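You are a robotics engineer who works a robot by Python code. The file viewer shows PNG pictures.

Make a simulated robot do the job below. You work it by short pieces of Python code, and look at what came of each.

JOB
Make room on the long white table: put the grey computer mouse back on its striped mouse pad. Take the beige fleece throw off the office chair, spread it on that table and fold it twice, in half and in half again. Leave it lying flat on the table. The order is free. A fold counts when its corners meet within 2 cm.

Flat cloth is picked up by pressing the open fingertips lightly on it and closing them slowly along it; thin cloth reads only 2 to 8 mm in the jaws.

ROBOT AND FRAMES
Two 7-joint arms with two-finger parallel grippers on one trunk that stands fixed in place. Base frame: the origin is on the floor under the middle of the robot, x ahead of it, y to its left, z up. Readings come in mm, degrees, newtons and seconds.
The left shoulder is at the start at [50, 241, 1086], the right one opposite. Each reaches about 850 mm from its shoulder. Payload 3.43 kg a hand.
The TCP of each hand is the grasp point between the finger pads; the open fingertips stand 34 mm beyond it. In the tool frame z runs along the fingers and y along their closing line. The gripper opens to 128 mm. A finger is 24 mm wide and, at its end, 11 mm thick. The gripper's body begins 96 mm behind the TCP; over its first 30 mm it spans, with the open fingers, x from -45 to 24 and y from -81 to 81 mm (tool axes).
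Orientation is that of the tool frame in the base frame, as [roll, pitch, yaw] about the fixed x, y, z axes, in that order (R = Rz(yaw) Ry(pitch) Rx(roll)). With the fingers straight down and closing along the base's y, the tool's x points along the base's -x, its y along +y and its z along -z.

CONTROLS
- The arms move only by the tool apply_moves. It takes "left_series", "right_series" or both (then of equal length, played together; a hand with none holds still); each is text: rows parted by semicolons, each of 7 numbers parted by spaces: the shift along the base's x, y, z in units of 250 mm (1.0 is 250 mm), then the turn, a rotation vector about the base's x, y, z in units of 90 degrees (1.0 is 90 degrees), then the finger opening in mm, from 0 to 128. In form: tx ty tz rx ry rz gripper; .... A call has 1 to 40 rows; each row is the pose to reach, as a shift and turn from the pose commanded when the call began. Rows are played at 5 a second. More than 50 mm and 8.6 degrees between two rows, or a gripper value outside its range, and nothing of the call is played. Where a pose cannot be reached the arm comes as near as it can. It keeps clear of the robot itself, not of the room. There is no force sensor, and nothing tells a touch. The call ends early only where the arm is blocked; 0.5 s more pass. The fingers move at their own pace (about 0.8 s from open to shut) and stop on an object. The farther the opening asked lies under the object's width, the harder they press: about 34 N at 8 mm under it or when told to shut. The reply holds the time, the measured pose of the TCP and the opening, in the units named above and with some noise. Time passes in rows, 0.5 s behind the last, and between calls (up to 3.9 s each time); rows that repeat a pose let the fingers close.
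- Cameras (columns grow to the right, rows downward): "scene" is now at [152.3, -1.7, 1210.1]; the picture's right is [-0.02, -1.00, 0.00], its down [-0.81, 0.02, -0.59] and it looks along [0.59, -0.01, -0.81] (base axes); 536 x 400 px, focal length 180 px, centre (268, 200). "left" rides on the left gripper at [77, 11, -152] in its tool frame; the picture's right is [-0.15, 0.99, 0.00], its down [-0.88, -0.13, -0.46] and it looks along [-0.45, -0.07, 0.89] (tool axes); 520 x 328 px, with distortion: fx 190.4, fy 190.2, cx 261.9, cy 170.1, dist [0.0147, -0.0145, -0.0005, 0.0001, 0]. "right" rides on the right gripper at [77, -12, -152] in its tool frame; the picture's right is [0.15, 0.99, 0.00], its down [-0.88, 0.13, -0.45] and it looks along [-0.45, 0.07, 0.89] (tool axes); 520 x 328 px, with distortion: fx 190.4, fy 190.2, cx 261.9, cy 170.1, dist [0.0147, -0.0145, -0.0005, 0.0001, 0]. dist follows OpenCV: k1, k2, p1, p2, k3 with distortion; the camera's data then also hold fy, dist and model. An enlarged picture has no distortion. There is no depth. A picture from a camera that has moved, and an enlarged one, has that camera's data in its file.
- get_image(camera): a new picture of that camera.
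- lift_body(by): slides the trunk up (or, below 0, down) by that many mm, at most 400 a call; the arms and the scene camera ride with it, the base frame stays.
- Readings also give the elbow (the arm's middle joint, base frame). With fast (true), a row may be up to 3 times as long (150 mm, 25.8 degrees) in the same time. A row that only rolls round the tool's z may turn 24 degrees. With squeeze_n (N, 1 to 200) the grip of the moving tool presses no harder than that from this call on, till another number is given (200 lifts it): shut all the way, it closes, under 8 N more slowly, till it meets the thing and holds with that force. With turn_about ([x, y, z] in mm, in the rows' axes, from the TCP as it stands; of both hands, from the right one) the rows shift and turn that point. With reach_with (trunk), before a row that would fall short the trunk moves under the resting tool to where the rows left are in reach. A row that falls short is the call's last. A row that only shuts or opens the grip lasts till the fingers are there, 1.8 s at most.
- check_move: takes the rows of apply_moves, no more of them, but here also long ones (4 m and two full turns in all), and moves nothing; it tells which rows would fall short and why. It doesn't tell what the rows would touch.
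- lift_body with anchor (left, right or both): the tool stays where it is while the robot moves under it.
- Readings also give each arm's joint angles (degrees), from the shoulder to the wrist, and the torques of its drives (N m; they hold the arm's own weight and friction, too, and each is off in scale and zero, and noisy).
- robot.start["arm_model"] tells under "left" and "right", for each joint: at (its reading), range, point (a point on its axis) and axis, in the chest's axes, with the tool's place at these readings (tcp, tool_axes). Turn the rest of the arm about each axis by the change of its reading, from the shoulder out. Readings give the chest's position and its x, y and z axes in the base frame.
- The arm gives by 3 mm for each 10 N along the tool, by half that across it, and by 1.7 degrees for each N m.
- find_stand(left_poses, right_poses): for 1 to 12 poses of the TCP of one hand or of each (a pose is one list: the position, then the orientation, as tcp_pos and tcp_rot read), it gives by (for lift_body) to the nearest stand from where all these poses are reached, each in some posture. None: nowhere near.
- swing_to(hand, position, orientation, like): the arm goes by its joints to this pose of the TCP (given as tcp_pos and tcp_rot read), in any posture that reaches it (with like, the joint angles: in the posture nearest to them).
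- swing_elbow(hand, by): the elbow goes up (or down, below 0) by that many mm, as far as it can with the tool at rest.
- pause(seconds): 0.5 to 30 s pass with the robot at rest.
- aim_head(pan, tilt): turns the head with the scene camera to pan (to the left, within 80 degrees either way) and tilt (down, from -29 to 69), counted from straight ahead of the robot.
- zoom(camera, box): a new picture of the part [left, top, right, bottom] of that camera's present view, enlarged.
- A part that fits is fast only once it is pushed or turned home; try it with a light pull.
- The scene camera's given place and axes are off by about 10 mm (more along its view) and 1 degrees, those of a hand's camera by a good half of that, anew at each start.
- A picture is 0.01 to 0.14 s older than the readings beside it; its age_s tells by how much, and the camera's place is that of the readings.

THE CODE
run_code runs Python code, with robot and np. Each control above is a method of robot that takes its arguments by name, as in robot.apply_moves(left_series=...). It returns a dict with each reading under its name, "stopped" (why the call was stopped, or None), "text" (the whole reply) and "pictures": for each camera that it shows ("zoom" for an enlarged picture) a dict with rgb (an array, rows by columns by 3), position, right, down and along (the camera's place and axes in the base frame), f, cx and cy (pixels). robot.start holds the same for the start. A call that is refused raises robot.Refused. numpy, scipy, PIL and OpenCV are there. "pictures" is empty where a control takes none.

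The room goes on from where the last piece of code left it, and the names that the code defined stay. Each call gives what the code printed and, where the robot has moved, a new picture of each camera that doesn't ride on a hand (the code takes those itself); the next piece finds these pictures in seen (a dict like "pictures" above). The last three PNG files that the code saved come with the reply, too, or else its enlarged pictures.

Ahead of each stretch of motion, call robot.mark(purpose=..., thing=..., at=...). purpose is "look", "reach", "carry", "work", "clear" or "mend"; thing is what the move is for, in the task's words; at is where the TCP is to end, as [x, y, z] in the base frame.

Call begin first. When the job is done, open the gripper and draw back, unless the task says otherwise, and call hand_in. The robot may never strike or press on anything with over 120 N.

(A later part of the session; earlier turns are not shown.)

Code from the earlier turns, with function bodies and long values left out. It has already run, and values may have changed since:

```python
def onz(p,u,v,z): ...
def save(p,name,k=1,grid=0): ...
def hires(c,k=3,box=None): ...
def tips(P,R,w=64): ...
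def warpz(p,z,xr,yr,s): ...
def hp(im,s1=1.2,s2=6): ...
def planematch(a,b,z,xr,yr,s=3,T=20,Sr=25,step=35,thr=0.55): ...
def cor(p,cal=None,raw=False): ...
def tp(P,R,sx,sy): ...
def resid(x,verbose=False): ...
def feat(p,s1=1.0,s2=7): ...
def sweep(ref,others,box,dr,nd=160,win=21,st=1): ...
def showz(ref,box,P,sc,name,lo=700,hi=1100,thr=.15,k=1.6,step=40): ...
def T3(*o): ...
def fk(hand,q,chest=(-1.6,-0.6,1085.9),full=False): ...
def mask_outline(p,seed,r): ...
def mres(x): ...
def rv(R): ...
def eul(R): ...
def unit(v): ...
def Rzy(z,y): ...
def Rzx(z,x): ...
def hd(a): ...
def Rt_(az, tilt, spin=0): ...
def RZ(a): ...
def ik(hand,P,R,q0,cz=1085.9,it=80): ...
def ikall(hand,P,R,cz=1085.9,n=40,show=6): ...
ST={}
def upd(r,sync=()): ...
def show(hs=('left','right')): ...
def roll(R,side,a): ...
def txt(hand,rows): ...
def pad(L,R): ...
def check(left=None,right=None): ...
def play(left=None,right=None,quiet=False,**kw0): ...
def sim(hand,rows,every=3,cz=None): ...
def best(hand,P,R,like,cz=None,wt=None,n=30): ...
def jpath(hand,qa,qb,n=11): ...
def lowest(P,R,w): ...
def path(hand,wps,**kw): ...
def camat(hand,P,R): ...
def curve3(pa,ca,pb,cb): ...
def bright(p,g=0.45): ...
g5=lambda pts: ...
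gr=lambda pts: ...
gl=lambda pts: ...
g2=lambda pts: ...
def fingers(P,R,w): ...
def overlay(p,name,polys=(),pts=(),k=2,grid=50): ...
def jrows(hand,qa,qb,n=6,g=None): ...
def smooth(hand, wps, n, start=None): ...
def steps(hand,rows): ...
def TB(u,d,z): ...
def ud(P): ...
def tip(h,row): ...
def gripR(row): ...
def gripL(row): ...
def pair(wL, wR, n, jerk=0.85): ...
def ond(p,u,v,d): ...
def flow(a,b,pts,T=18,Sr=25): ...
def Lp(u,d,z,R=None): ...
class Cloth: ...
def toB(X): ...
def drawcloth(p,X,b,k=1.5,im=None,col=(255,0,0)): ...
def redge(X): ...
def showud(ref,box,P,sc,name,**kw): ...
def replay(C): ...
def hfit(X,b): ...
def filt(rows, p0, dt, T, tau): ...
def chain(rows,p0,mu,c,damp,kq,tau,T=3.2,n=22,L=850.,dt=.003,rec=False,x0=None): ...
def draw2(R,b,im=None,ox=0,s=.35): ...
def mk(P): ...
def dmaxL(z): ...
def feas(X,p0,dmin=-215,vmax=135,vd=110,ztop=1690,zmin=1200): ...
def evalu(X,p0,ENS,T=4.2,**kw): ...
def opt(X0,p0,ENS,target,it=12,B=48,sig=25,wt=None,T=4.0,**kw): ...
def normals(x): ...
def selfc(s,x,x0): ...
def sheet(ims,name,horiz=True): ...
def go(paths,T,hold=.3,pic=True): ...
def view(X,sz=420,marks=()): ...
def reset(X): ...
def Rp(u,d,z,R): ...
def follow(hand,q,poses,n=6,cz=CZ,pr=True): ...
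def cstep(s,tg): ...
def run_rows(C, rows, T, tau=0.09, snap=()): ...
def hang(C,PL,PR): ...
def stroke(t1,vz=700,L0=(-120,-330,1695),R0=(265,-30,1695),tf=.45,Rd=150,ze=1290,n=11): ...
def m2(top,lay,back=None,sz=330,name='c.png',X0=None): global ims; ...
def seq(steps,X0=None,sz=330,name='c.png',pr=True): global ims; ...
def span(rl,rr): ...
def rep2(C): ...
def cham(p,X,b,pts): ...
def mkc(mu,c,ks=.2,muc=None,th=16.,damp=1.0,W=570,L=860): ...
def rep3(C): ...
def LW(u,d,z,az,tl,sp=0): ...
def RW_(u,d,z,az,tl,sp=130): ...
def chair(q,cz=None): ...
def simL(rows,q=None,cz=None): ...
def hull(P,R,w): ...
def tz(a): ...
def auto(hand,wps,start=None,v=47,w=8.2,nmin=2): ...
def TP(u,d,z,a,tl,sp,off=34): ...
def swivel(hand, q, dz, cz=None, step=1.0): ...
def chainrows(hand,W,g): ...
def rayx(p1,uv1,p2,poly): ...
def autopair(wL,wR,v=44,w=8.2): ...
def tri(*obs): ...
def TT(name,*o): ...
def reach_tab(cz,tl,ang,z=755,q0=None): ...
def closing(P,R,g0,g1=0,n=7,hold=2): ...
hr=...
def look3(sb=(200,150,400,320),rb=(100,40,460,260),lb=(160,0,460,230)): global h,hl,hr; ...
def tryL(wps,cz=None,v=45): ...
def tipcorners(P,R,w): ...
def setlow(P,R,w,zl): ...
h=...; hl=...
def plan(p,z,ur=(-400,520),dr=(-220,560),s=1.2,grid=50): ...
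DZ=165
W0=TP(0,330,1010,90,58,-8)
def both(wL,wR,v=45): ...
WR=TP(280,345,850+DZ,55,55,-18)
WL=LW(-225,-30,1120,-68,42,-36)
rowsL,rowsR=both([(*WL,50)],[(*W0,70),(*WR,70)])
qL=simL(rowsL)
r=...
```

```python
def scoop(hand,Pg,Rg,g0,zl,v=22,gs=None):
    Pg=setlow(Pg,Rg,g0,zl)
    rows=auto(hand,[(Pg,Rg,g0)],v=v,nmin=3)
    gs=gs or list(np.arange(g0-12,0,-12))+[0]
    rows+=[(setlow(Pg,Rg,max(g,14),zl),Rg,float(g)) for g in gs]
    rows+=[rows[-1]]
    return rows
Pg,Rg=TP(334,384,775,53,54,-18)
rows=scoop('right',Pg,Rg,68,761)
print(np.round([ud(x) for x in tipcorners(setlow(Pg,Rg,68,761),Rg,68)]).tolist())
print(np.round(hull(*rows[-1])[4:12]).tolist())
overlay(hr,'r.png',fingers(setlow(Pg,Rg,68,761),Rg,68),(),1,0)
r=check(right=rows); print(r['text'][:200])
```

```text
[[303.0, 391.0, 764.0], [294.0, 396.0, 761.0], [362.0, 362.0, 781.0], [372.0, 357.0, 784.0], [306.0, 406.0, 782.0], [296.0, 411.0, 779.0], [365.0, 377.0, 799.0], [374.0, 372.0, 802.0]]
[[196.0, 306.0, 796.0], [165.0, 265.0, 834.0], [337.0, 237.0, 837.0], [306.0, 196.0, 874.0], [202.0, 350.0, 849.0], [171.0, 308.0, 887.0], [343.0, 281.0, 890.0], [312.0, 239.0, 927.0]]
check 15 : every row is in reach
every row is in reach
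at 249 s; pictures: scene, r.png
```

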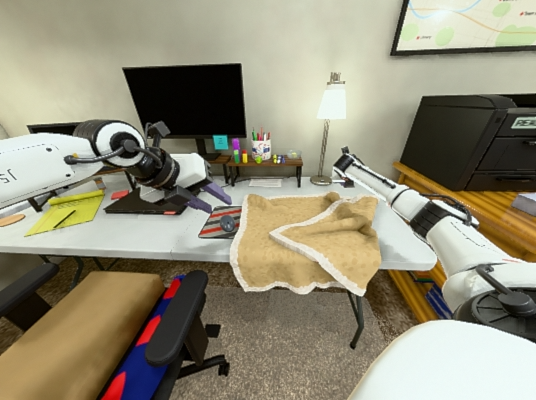

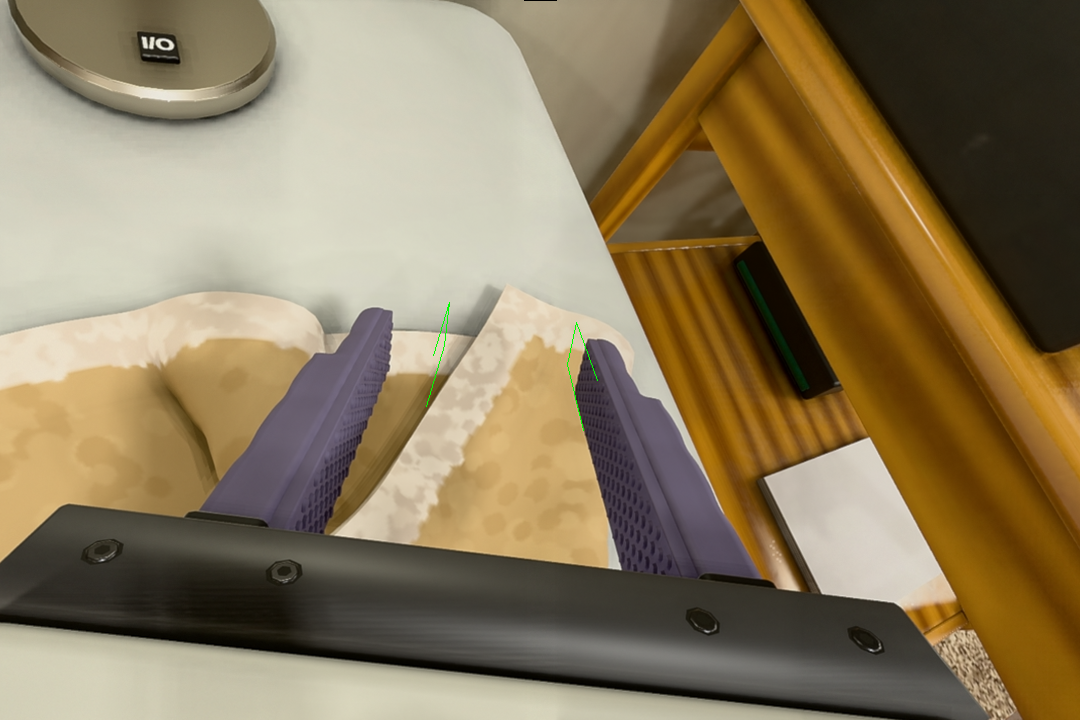

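```python
Pg,Rg=TP(334,384,775,55,51,-16)
rows=scoop('right',Pg,Rg,68,761)
r=check(right=rows); print(r['text'][:200])
if 'every row' in r['text']:
    r=play(right=rows)
    hr=hires('right',4,(130,40,400,250)); hr['cam']='right'; save(hr,'r.png',1,False)
    hl=hires('left',6,(330,10,450,110)); hl['cam']='left'; save(hl,'l.png',1,False)
```

```text
check 15 : every row is in reach
every row is in reach
right [ 442.8 -893.2  794.5] [160.7 -48.2 -54.7] w 7.5 q [  55.   60.  -30.   28.   18.  -52. -142.] el [ 194. -506.  963.]
chest 1040.3 t 257.2
at 257 s; pictures: scene, r.png, l.png
```

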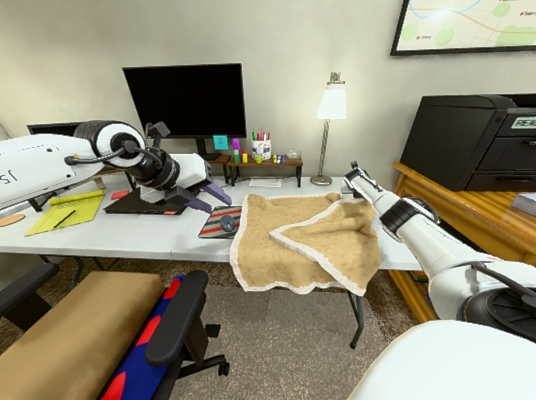

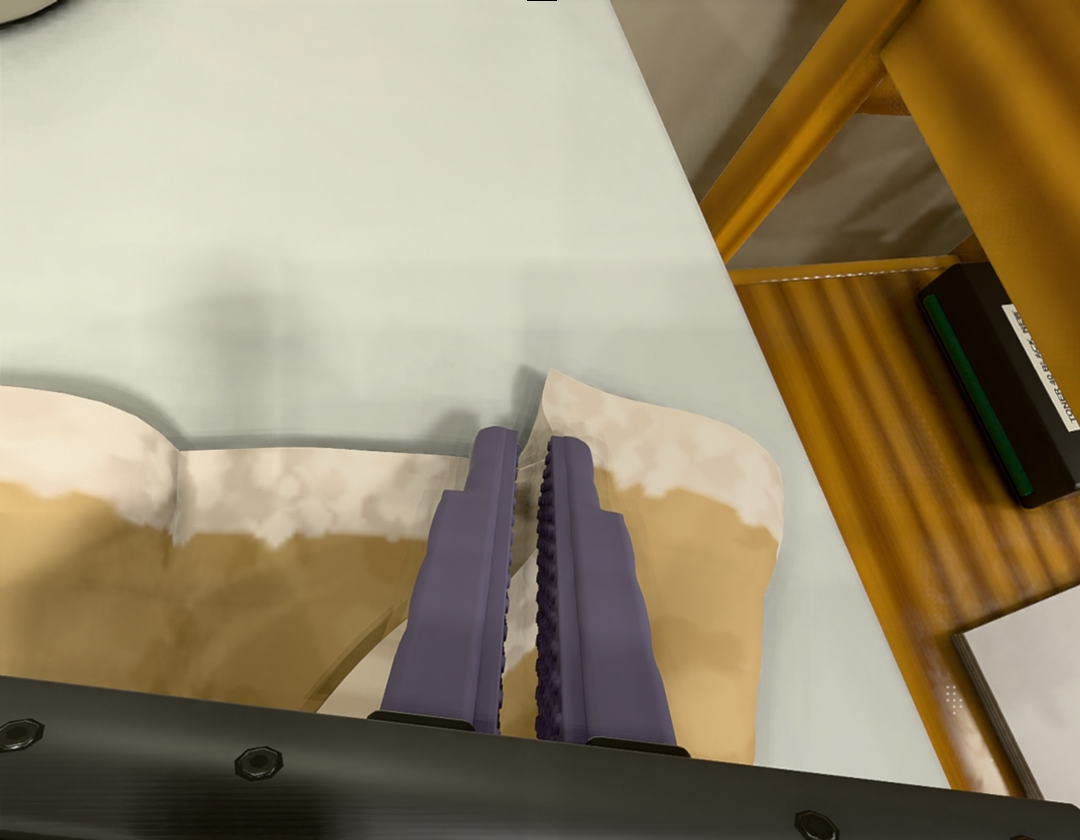

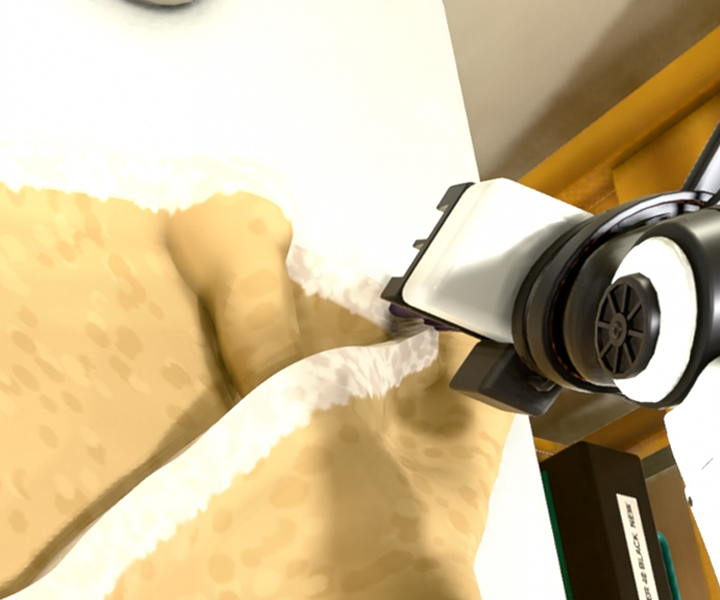

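```python
W=[TP(325,378,850,58,55,-16),TP(265,362,1010,70,60,-16),TP(170,362,1070,82,62,-16)]
rows=auto('right',[(*w,0) for w in W],v=38)
r=check(right=rows); print(r['text'][:200]); sim('right',rows,every=4,cz=ST['cz'])
if 'every row' in r['text']:
    robot.mark(purpose='work',thing='beige fleece throw',at=[float(x) for x in TP(-168,375,800,111,62,-16)[0]])
    r=play(right=rows)
    look3(sb=(200,110,420,330),rb=(100,40,460,280),lb=(160,0,460,240))
```

```text
check 18 : every row is in reach
every row is in reach
0 [ 443. -894.  799.] [  56.   60.  -30.   28.   18.  -52. -142.] 0.0 0.0 [ 193. -506.  964.]
4 [ 443. -887.  846.] [  51.   66.  -28.   43.   20.  -59. -141.] 0.0 0.0 [ 162. -522.  969.]
8 [ 453. -856.  967.] [  52.   75.  -25.   61.   26.  -68. -148.] 0.0 0.0 [ 129. -539. 1001.]
12 [ 497. -796. 1064.] [  66.   72.  -25.   68.   26.  -75. -161.] 0.0 0.0 [ 151. -534. 1014.]
16 [ 528. -767. 1085.] [  71.   68.  -26.   68.   25.  -76. -165.] 0.0 0.0 [ 174. -525. 1016.]
17 [ 530. -764. 1086.] [  71.   67.  -26.   68.   25.  -76. -166.] 0.0 0.0 [ 176. -524. 1016.]
right [ 530.1 -763.1 1085.2] [152.1 -57.7 -21. ] w 0.0 q [  71.   68.  -26.   69.   26.  -76. -166.] el [ 174. -525. 1016.]
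chest 1040.3 t 261.2
at 261 s; pictures: scene, r.png, s.png, l.png
```

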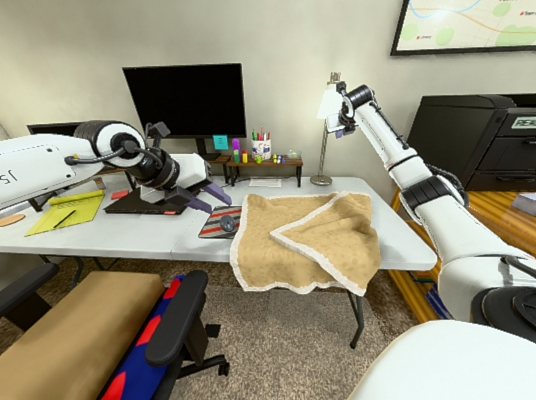

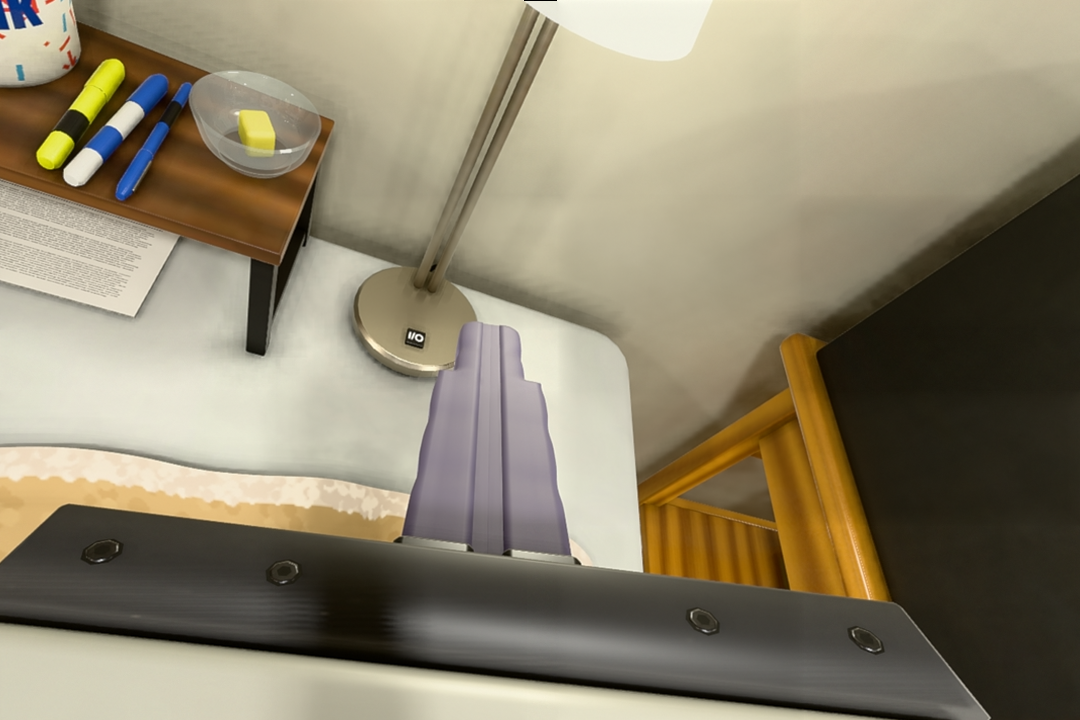

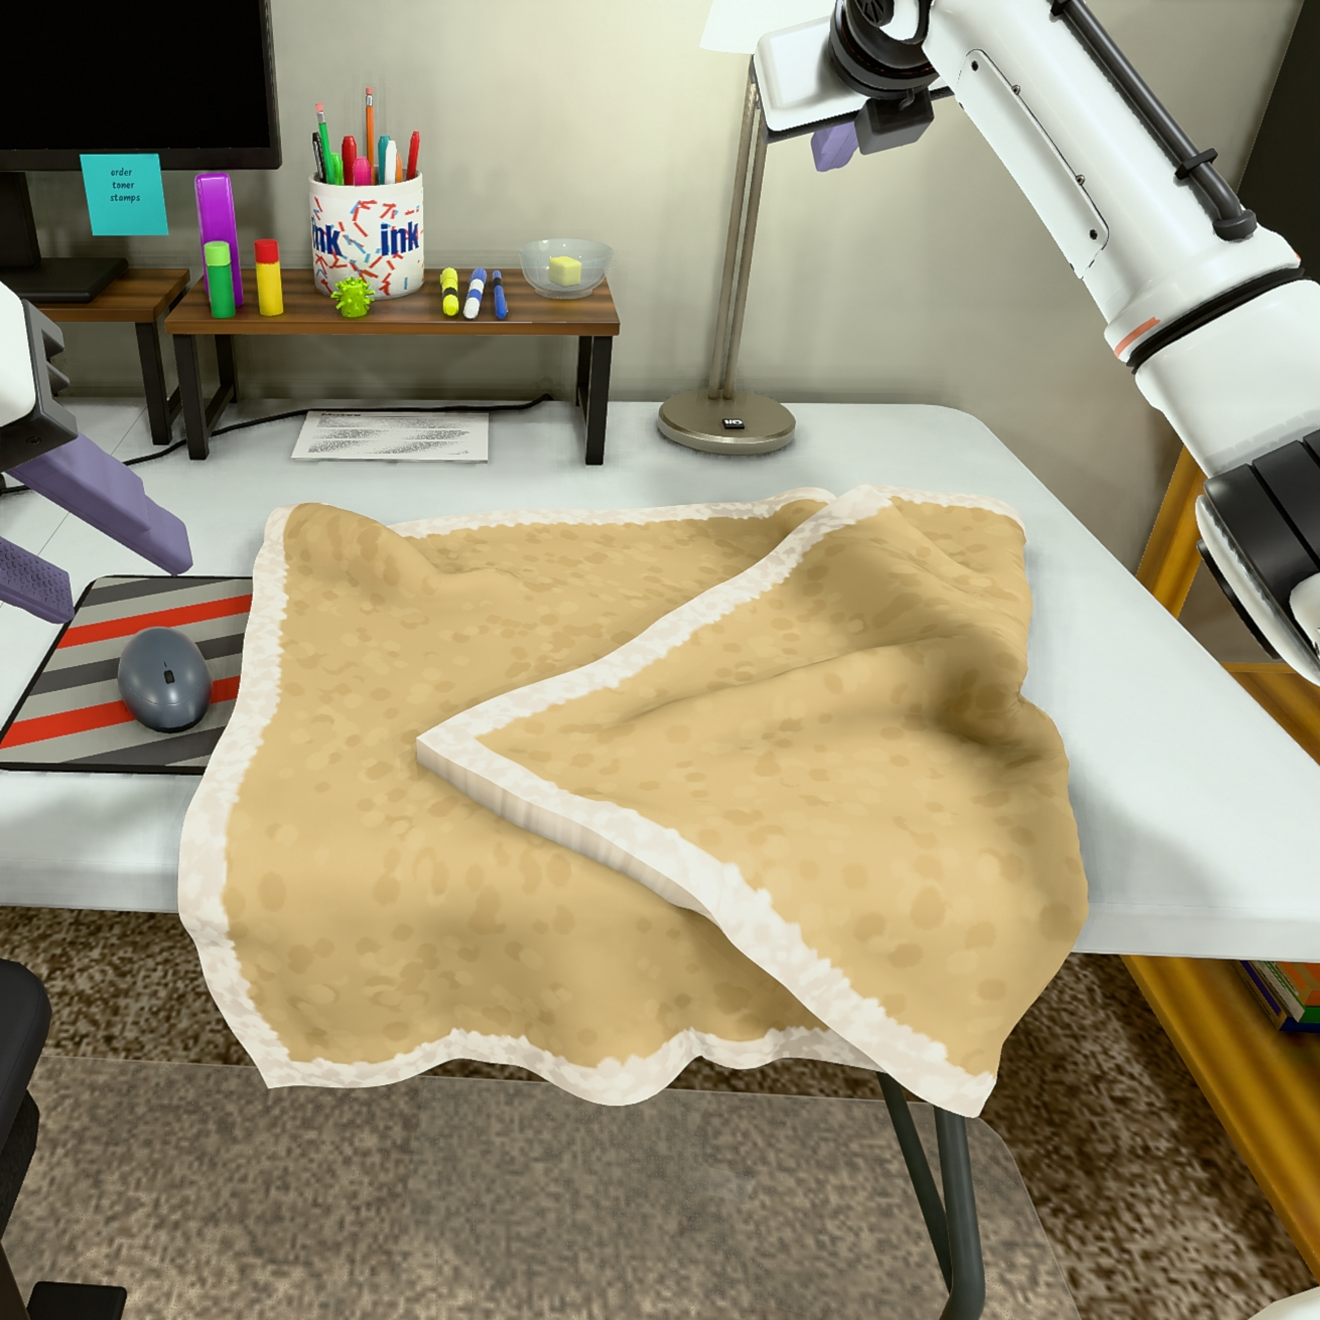

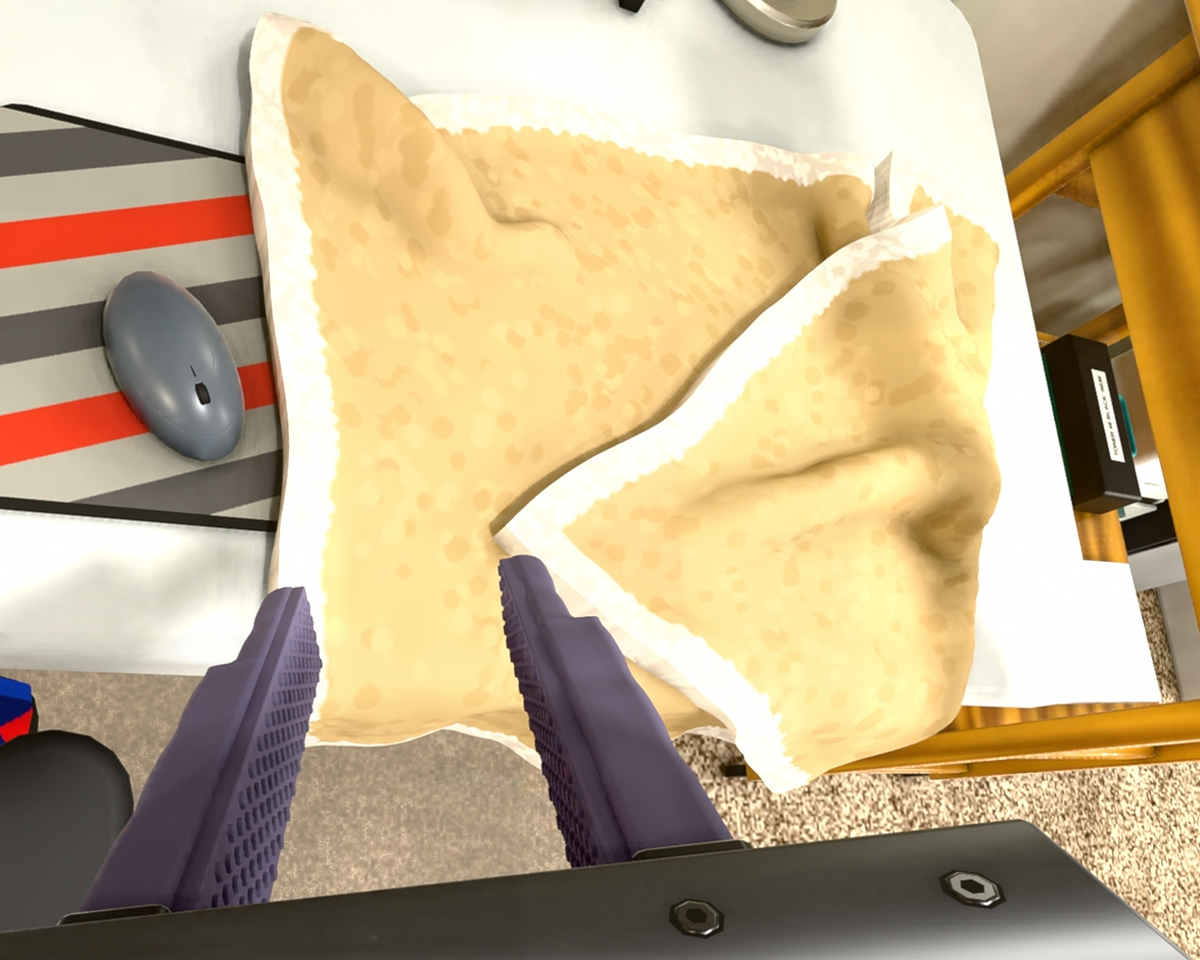

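```python
hl5=hires('left',6,(340,10,430,100)); hl5['cam']='left'
h5=hires('scene',6,(310,175,390,240)); h5['cam']='scene'
save(hl5,'l.png',2,50); save(h5,'s.png',2,50)
hr5=hires('right',6,(160,170,320,240)); hr5['cam']='right'; save(hr5,'r.png',1,50)
```

```text
at 261 s; pictures: l.png, s.png, r.png
```

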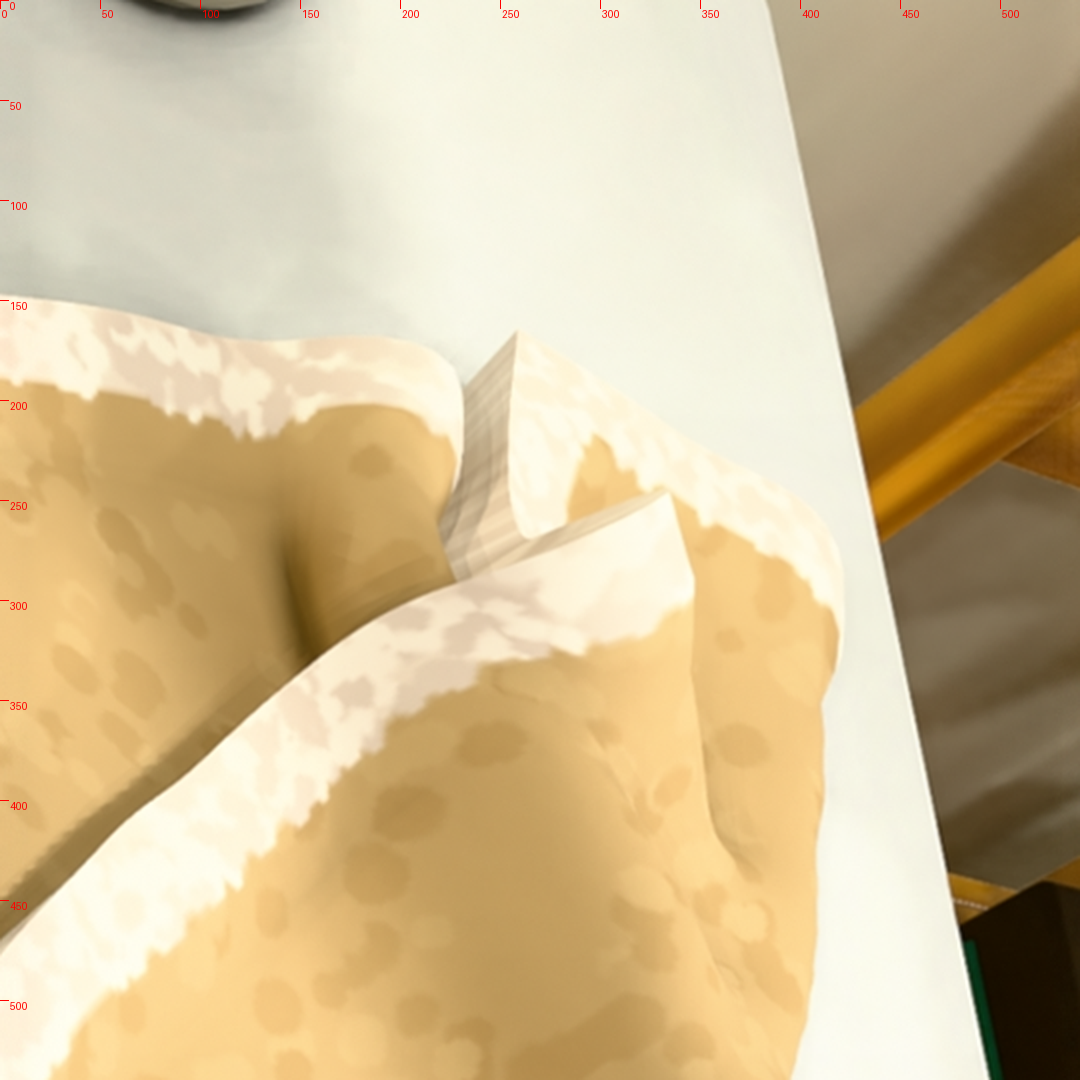

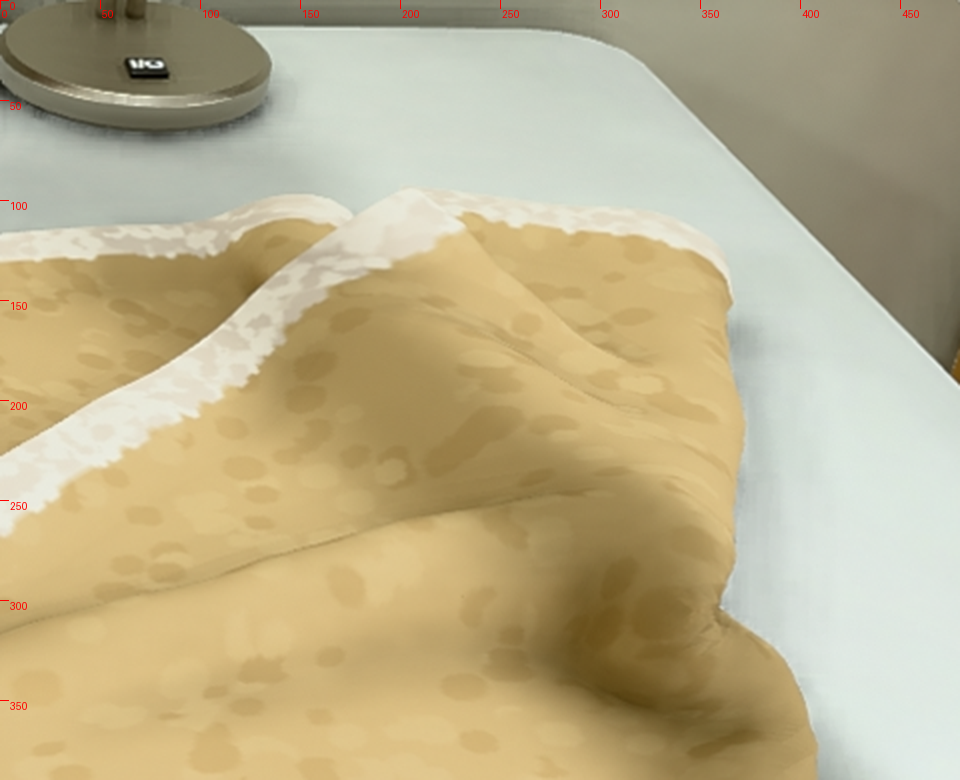

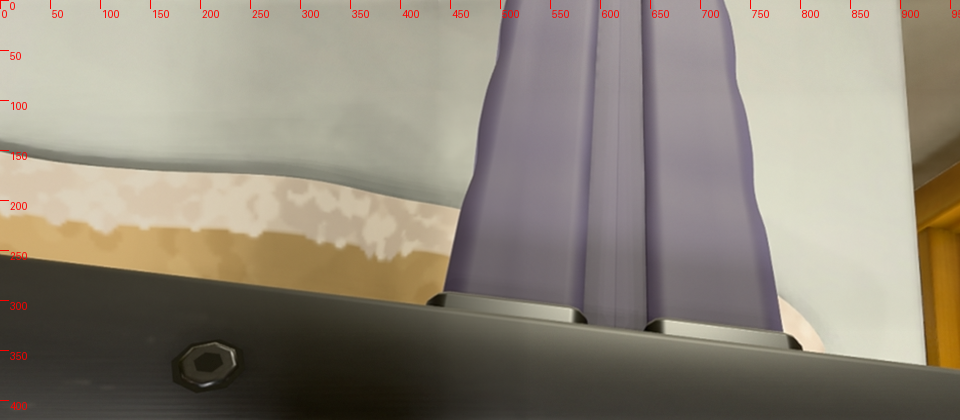

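```python
TT('A',(hl5,259,166),(h5,203,95))
TT('Ainner',(hl5,298,217),(h5,232,106))
TT('peak',(hl5,333,245),(h5,207,94))
TT('peak inner',(hl5,346,300),(h5,232,115))
W=TP(250,345,890,72,50,-10)
rows=auto('right',[(*W,80)],v=40)
r=check(right=rows); print(r['text'][:200])
if 'every row' in r['text']:
    robot.mark(purpose='mend',thing='beige fleece throw',at=[float(x) for x in W[0]])
    r=play(right=rows)
    hr=hires('right',4,(130,40,400,250)); hr['cam']='right'; save(hr,'r.png',1,50)
```

```text
A [277. 458. 765.] [0.8 0.8]
Ainner [289. 421. 772.] [0.5 0.5]
peak [238. 348. 819.] [0.3 0.3]
peak inner [252. 327. 811.] [0.3 0.3]
check 9 : every row is in reach
every row is in reach
right [ 466.5 -808.9  910.6] [167.9 -49.  -47. ] w 80.3 q [  40.   79.  -23.   69.   39.  -68. -141.] el [ 107. -543. 1000.]
chest 1040.3 t 263.4
at 263 s; pictures: scene, r.png
```

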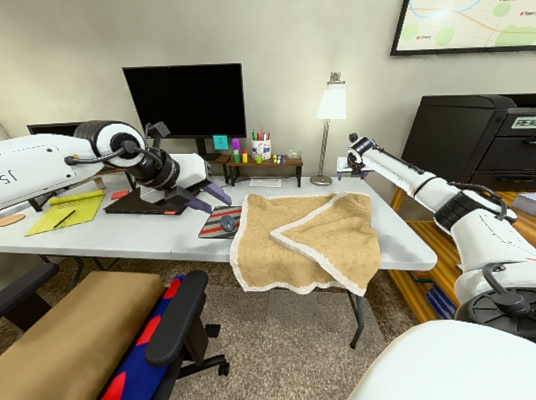

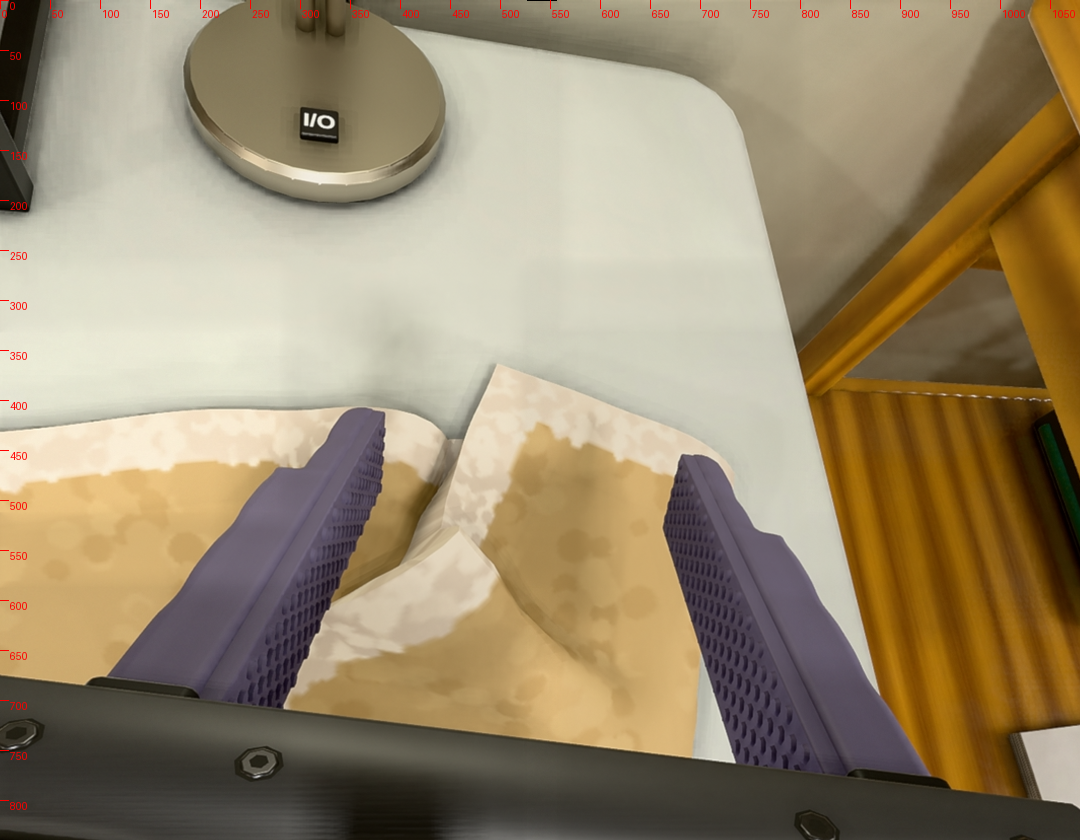

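```python
TT('A',(hl5,259,166),(hr,497,364))
TT('Ainner',(hl5,298,217),(hr,541,422))
TT('peak',(hl5,333,245),(hr,462,532))
TT('peak inner',(hl5,346,300),(hr,494,565))
TT('valley',(hl5,262,268),(hr,443,525))
TT('crease end',(hl5,378,438),(hr,610,690))
for z in (775,785): print(z,[np.round(ud(onz(cor(hr),u,v,z)))[:2] for u,v in [(463,435),(445,440),(445,490),(600,405),(720,460),(697,700)]])
```

```text
A [275. 456. 767.] [0. 0.]
Ainner [293. 423. 771.] [0.6 0.6]
peak [244. 352. 815.] [0.5 0.5]
peak inner [259. 338. 806.] [4.2 4.2]
valley [242. 368. 781.] [0.8 0.8]
crease end [312. 293. 775.] [5. 5.]
775 [array([255., 413.]), array([246., 410.]), array([245., 386.]), array([322., 431.]), array([380., 403.]), array([347., 291.])]
785 [array([253., 407.]), array([245., 405.]), array([243., 381.]), array([318., 425.]), array([374., 398.]), array([342., 289.])]
at 263 s; pictures: none, as the robot has not moved
```

```python
for az,tl in ((92,60),(88,60),(88,63),(84,60)):
    Pg,Rg=TP(292,423,765,az,tl,3); Pg=setlow(Pg,Rg,78,753)
    Ph=Pg+[0,0,45]-8*Rg[:,2]
    rows=auto('right',[(Ph,Rg,78),(Pg,Rg,78)],v=28)
    print(az,tl,check(right=rows)['text'][:230].split('\n')[0]); sim('right',rows,every=30,cz=ST['cz'])
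Pg,Rg=TP(292,423,765,88,61,3); Pg=setlow(Pg,Rg,78,753)
overlay(hr,'r.png',fingers(Pg,Rg,78),(),1,0)
print(np.round([ud(x) for x in tipcorners(Pg,Rg,78)]).tolist()); print(np.round(hull(Pg,Rg,78)[4:8]).tolist())
```

```text
check 12 : right hand would fall short: row 8, 9, 10, 11, 12 (row 8: joint 7 at its end (1 is at the shoulder); short by 8.0 mm and 1.0 degrees; another posture of the arm reaches the last pose; with reach_with the robot looks for a place from which the rows are in reach)
92 60 right hand would fall short: row 8, 9, 10, 11, 12 (row 8: joint 7 at its end (1 is at the shoulder); short by 8.0 mm and 1.0 degrees; another posture of the arm reaches the last pose; with reach_with the robot looks for a place fr
0 [ 468. -812.  911.] [  42.   78.  -23.   67.   38.  -68. -142.] 0.0 0.0 [ 112. -543.  997.]
7 [ 480. -895.  819.] [  57.   77.  -69.   37.   90.  -18. -172.] 3.1 0.6 [ 126. -540.  999.]
8 [ 481. -897.  802.] [  54.   75.  -67.   35.   90.  -16. -172.] 5.8 1.0 [ 131. -537.  990.]
9 [ 483. -898.  791.] [  53.   74.  -66.   34.   90.  -15. -172.] 7.5 1.2 [ 134. -535.  985.]
10 [ 483. -898.  785.] [  52.   74.  -66.   33.   90.  -14. -172.] 8.4 1.4 [ 136. -534.  981.]
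11 [ 483. -898.  783.] [  51.   73.  -65.   33.   90.  -14. -172.] 8.8 1.4 [ 137. -533.  980.]
check 11 : every row is in reach
88 60 every row is in reach
0 [ 468. -812.  911.] [  42.   78.  -23.   67.   38.  -68. -142.] 0.0 0.0 [ 112. -543.  997.]
10 [ 485. -896.  783.] [  49.   68.  -50.   27.   78.  -18. -172.] 0.1 0.0 [ 154. -524.  965.]
check 11 : every row is in reach
88 63 every row is in reach
0 [ 468. -812.  911.] [  42.   78.  -23.   67.   38.  -68. -142.] 0.0 0.0 [ 111. -543.  997.]
10 [ 484. -896.  781.] [  37.   65.  -23.   31.   60.  -18. -171.] 0.1 0.0 [ 145. -520.  942.]
check 11 : every row is in reach
84 60 every row is in reach
0 [ 468. -812.  911.] [  42.   77.  -23.   67.   38.  -68. -142.] 0.0 0.0 [ 112. -543.  997.]
10 [ 486. -895.  783.] [  41.   64.  -22.   30.   47.  -24. -161.] 0.1 0.0 [ 157. -516.  944.]
[[252.0, 420.0, 757.0], [241.0, 420.0, 758.0], [330.0, 415.0, 754.0], [341.0, 414.0, 753.0], [254.0, 431.0, 778.0], [243.0, 432.0, 779.0], [332.0, 426.0, 774.0], [343.0, 426.0, 774.0]]
[[204.0, 293.0, 793.0], [202.0, 237.0, 824.0], [366.0, 283.0, 786.0], [364.0, 227.0, 817.0]]
at 263 s; pictures: scene, r.png
```

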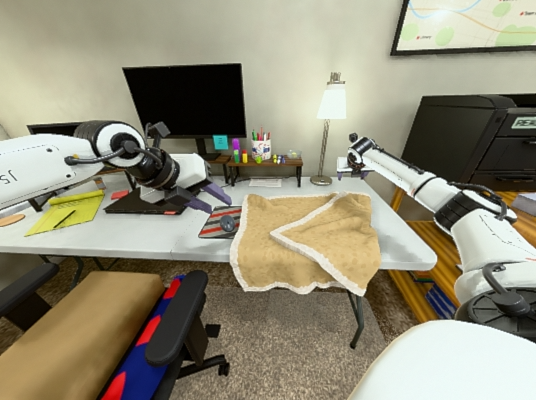

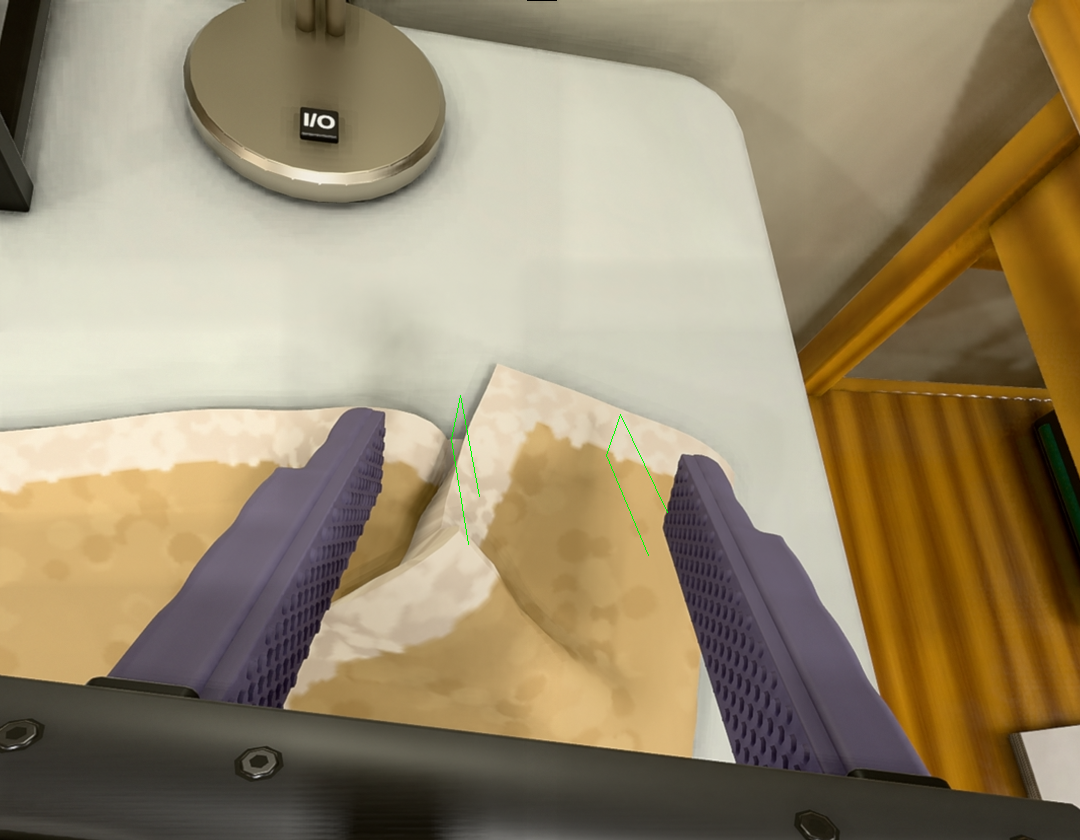

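```python
Pg,Rg=TP(292,424,765,84,60,0); Pg=setlow(Pg,Rg,78,753)
Ph=Pg+[0,0,45]-8*Rg[:,2]
rows=auto('right',[(Ph,Rg,78),(Pg,Rg,78)],v=28)
rows+=[(Pg,Rg,float(g)) for g in (62,46,30,14,0)]
r=check(right=rows); print(r['text'][:200])
if 'every row' in r['text']:
    robot.mark(purpose='mend',thing='beige fleece throw',at=[float(x) for x in Pg])
    r=play(right=rows)
    hr=hires('right',4,(130,40,400,250)); hr['cam']='right'; save(hr,'r.png',1,False)
    hl=hires('left',6,(330,10,450,110)); hl['cam']='left'; save(hl,'l.png',1,False)
```

```text
check 16 : every row is in reach
every row is in reach
!! right off by [-0.8  0.6  4.1] 0.9
right [ 486.3 -895.   784.5] [179.  -60.7 -50.4] w 22.7 q [  40.   64.  -24.   30.   47.  -23. -162.] el [ 156. -518.  946.]
chest 1040.6 t 269.2
at 269 s; pictures: scene, r.png, l.png
```

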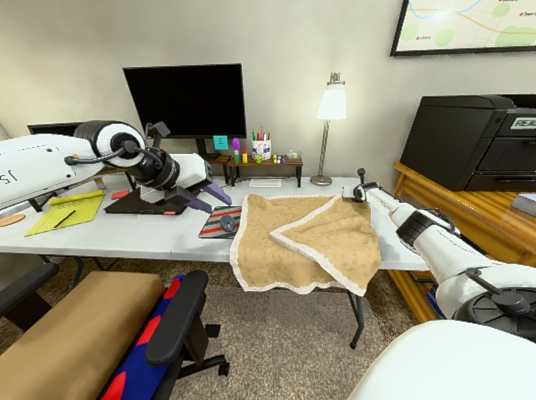

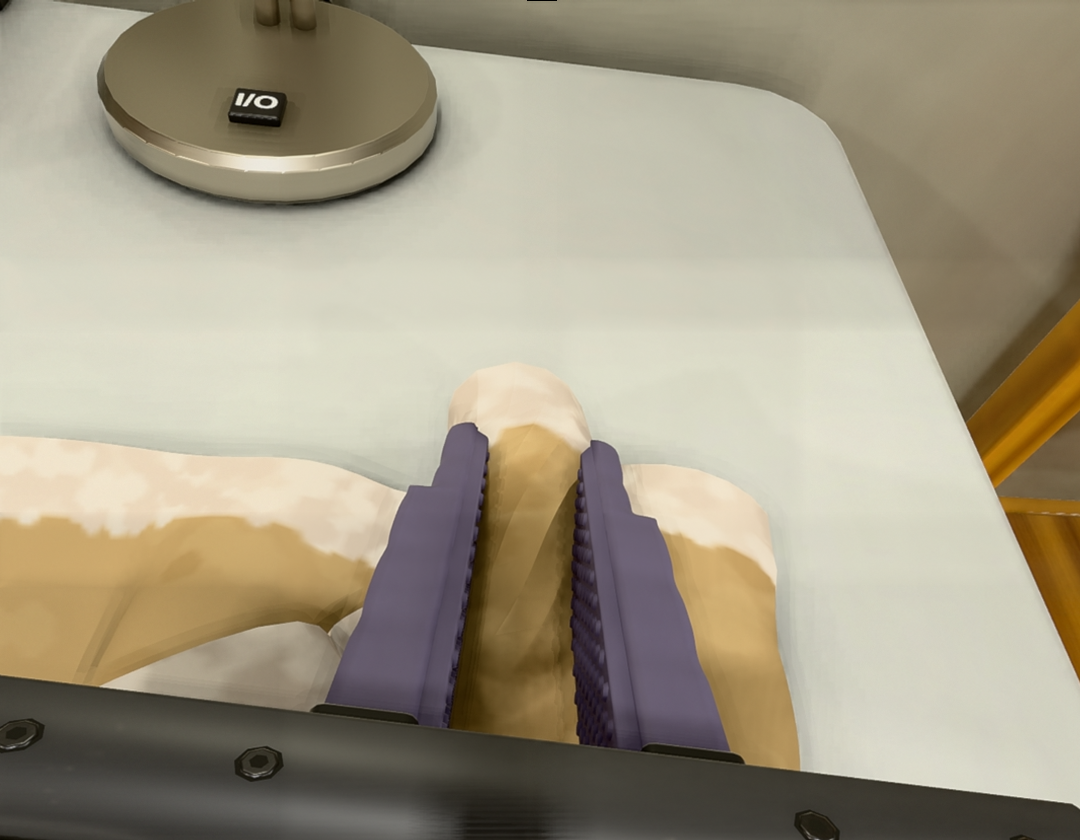

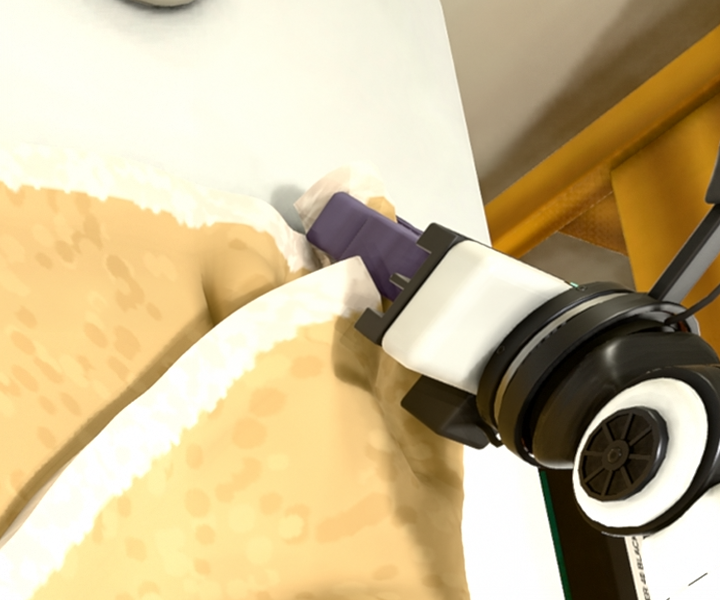

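```python
W=[TP(285,410,850,82,61,-4),TP(245,385,985,80,62,-8),TP(165,372,1040,84,64,-8)]
rows=auto('right',[(*w,0) for w in W],v=36)
r=check(right=rows); print(r['text'][:200]); sim('right',rows,every=4,cz=ST['cz'])
if 'every row' in r['text']:
    robot.mark(purpose='work',thing='beige fleece throw',at=[float(x) for x in TP(-168,375,800,111,62,-8)[0]])
    r=play(right=rows)
    look3(sb=(200,110,420,330),rb=(100,40,460,280),lb=(160,0,460,240))
```

```text
check 18 : every row is in reach
every row is in reach
0 [ 487. -895.  784.] [  42.   64.  -24.   30.   48.  -24. -163.] 0.0 0.0 [ 158. -517.  946.]
4 [ 484. -888.  827.] [  36.   70.  -23.   43.   43.  -31. -152.] 0.0 0.0 [ 130. -531.  961.]
8 [ 486. -860.  940.] [  40.   78.  -22.   59.   39.  -48. -149.] 0.1 0.0 [ 108. -544.  999.]
12 [ 513. -802. 1034.] [  56.   74.  -22.   68.   31.  -65. -154.] 0.0 0.0 [ 136. -538. 1005.]
16 [ 538. -771. 1054.] [  62.   70.  -23.   70.   28.  -69. -154.] 0.0 0.0 [ 158. -530. 1003.]
17 [ 539. -768. 1055.] [  62.   69.  -23.   70.   27.  -69. -154.] 0.0 0.0 [ 160. -529. 1002.]
right [ 537.5 -768.2 1053.9] [163.4 -62.6 -32.5] w 22.0 q [  62.   70.  -23.   71.   28.  -69. -154.] el [ 159. -530. 1001.]
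chest 1041.2 t 273.3
at 274 s; pictures: scene, r.png, s.png, l.png
```

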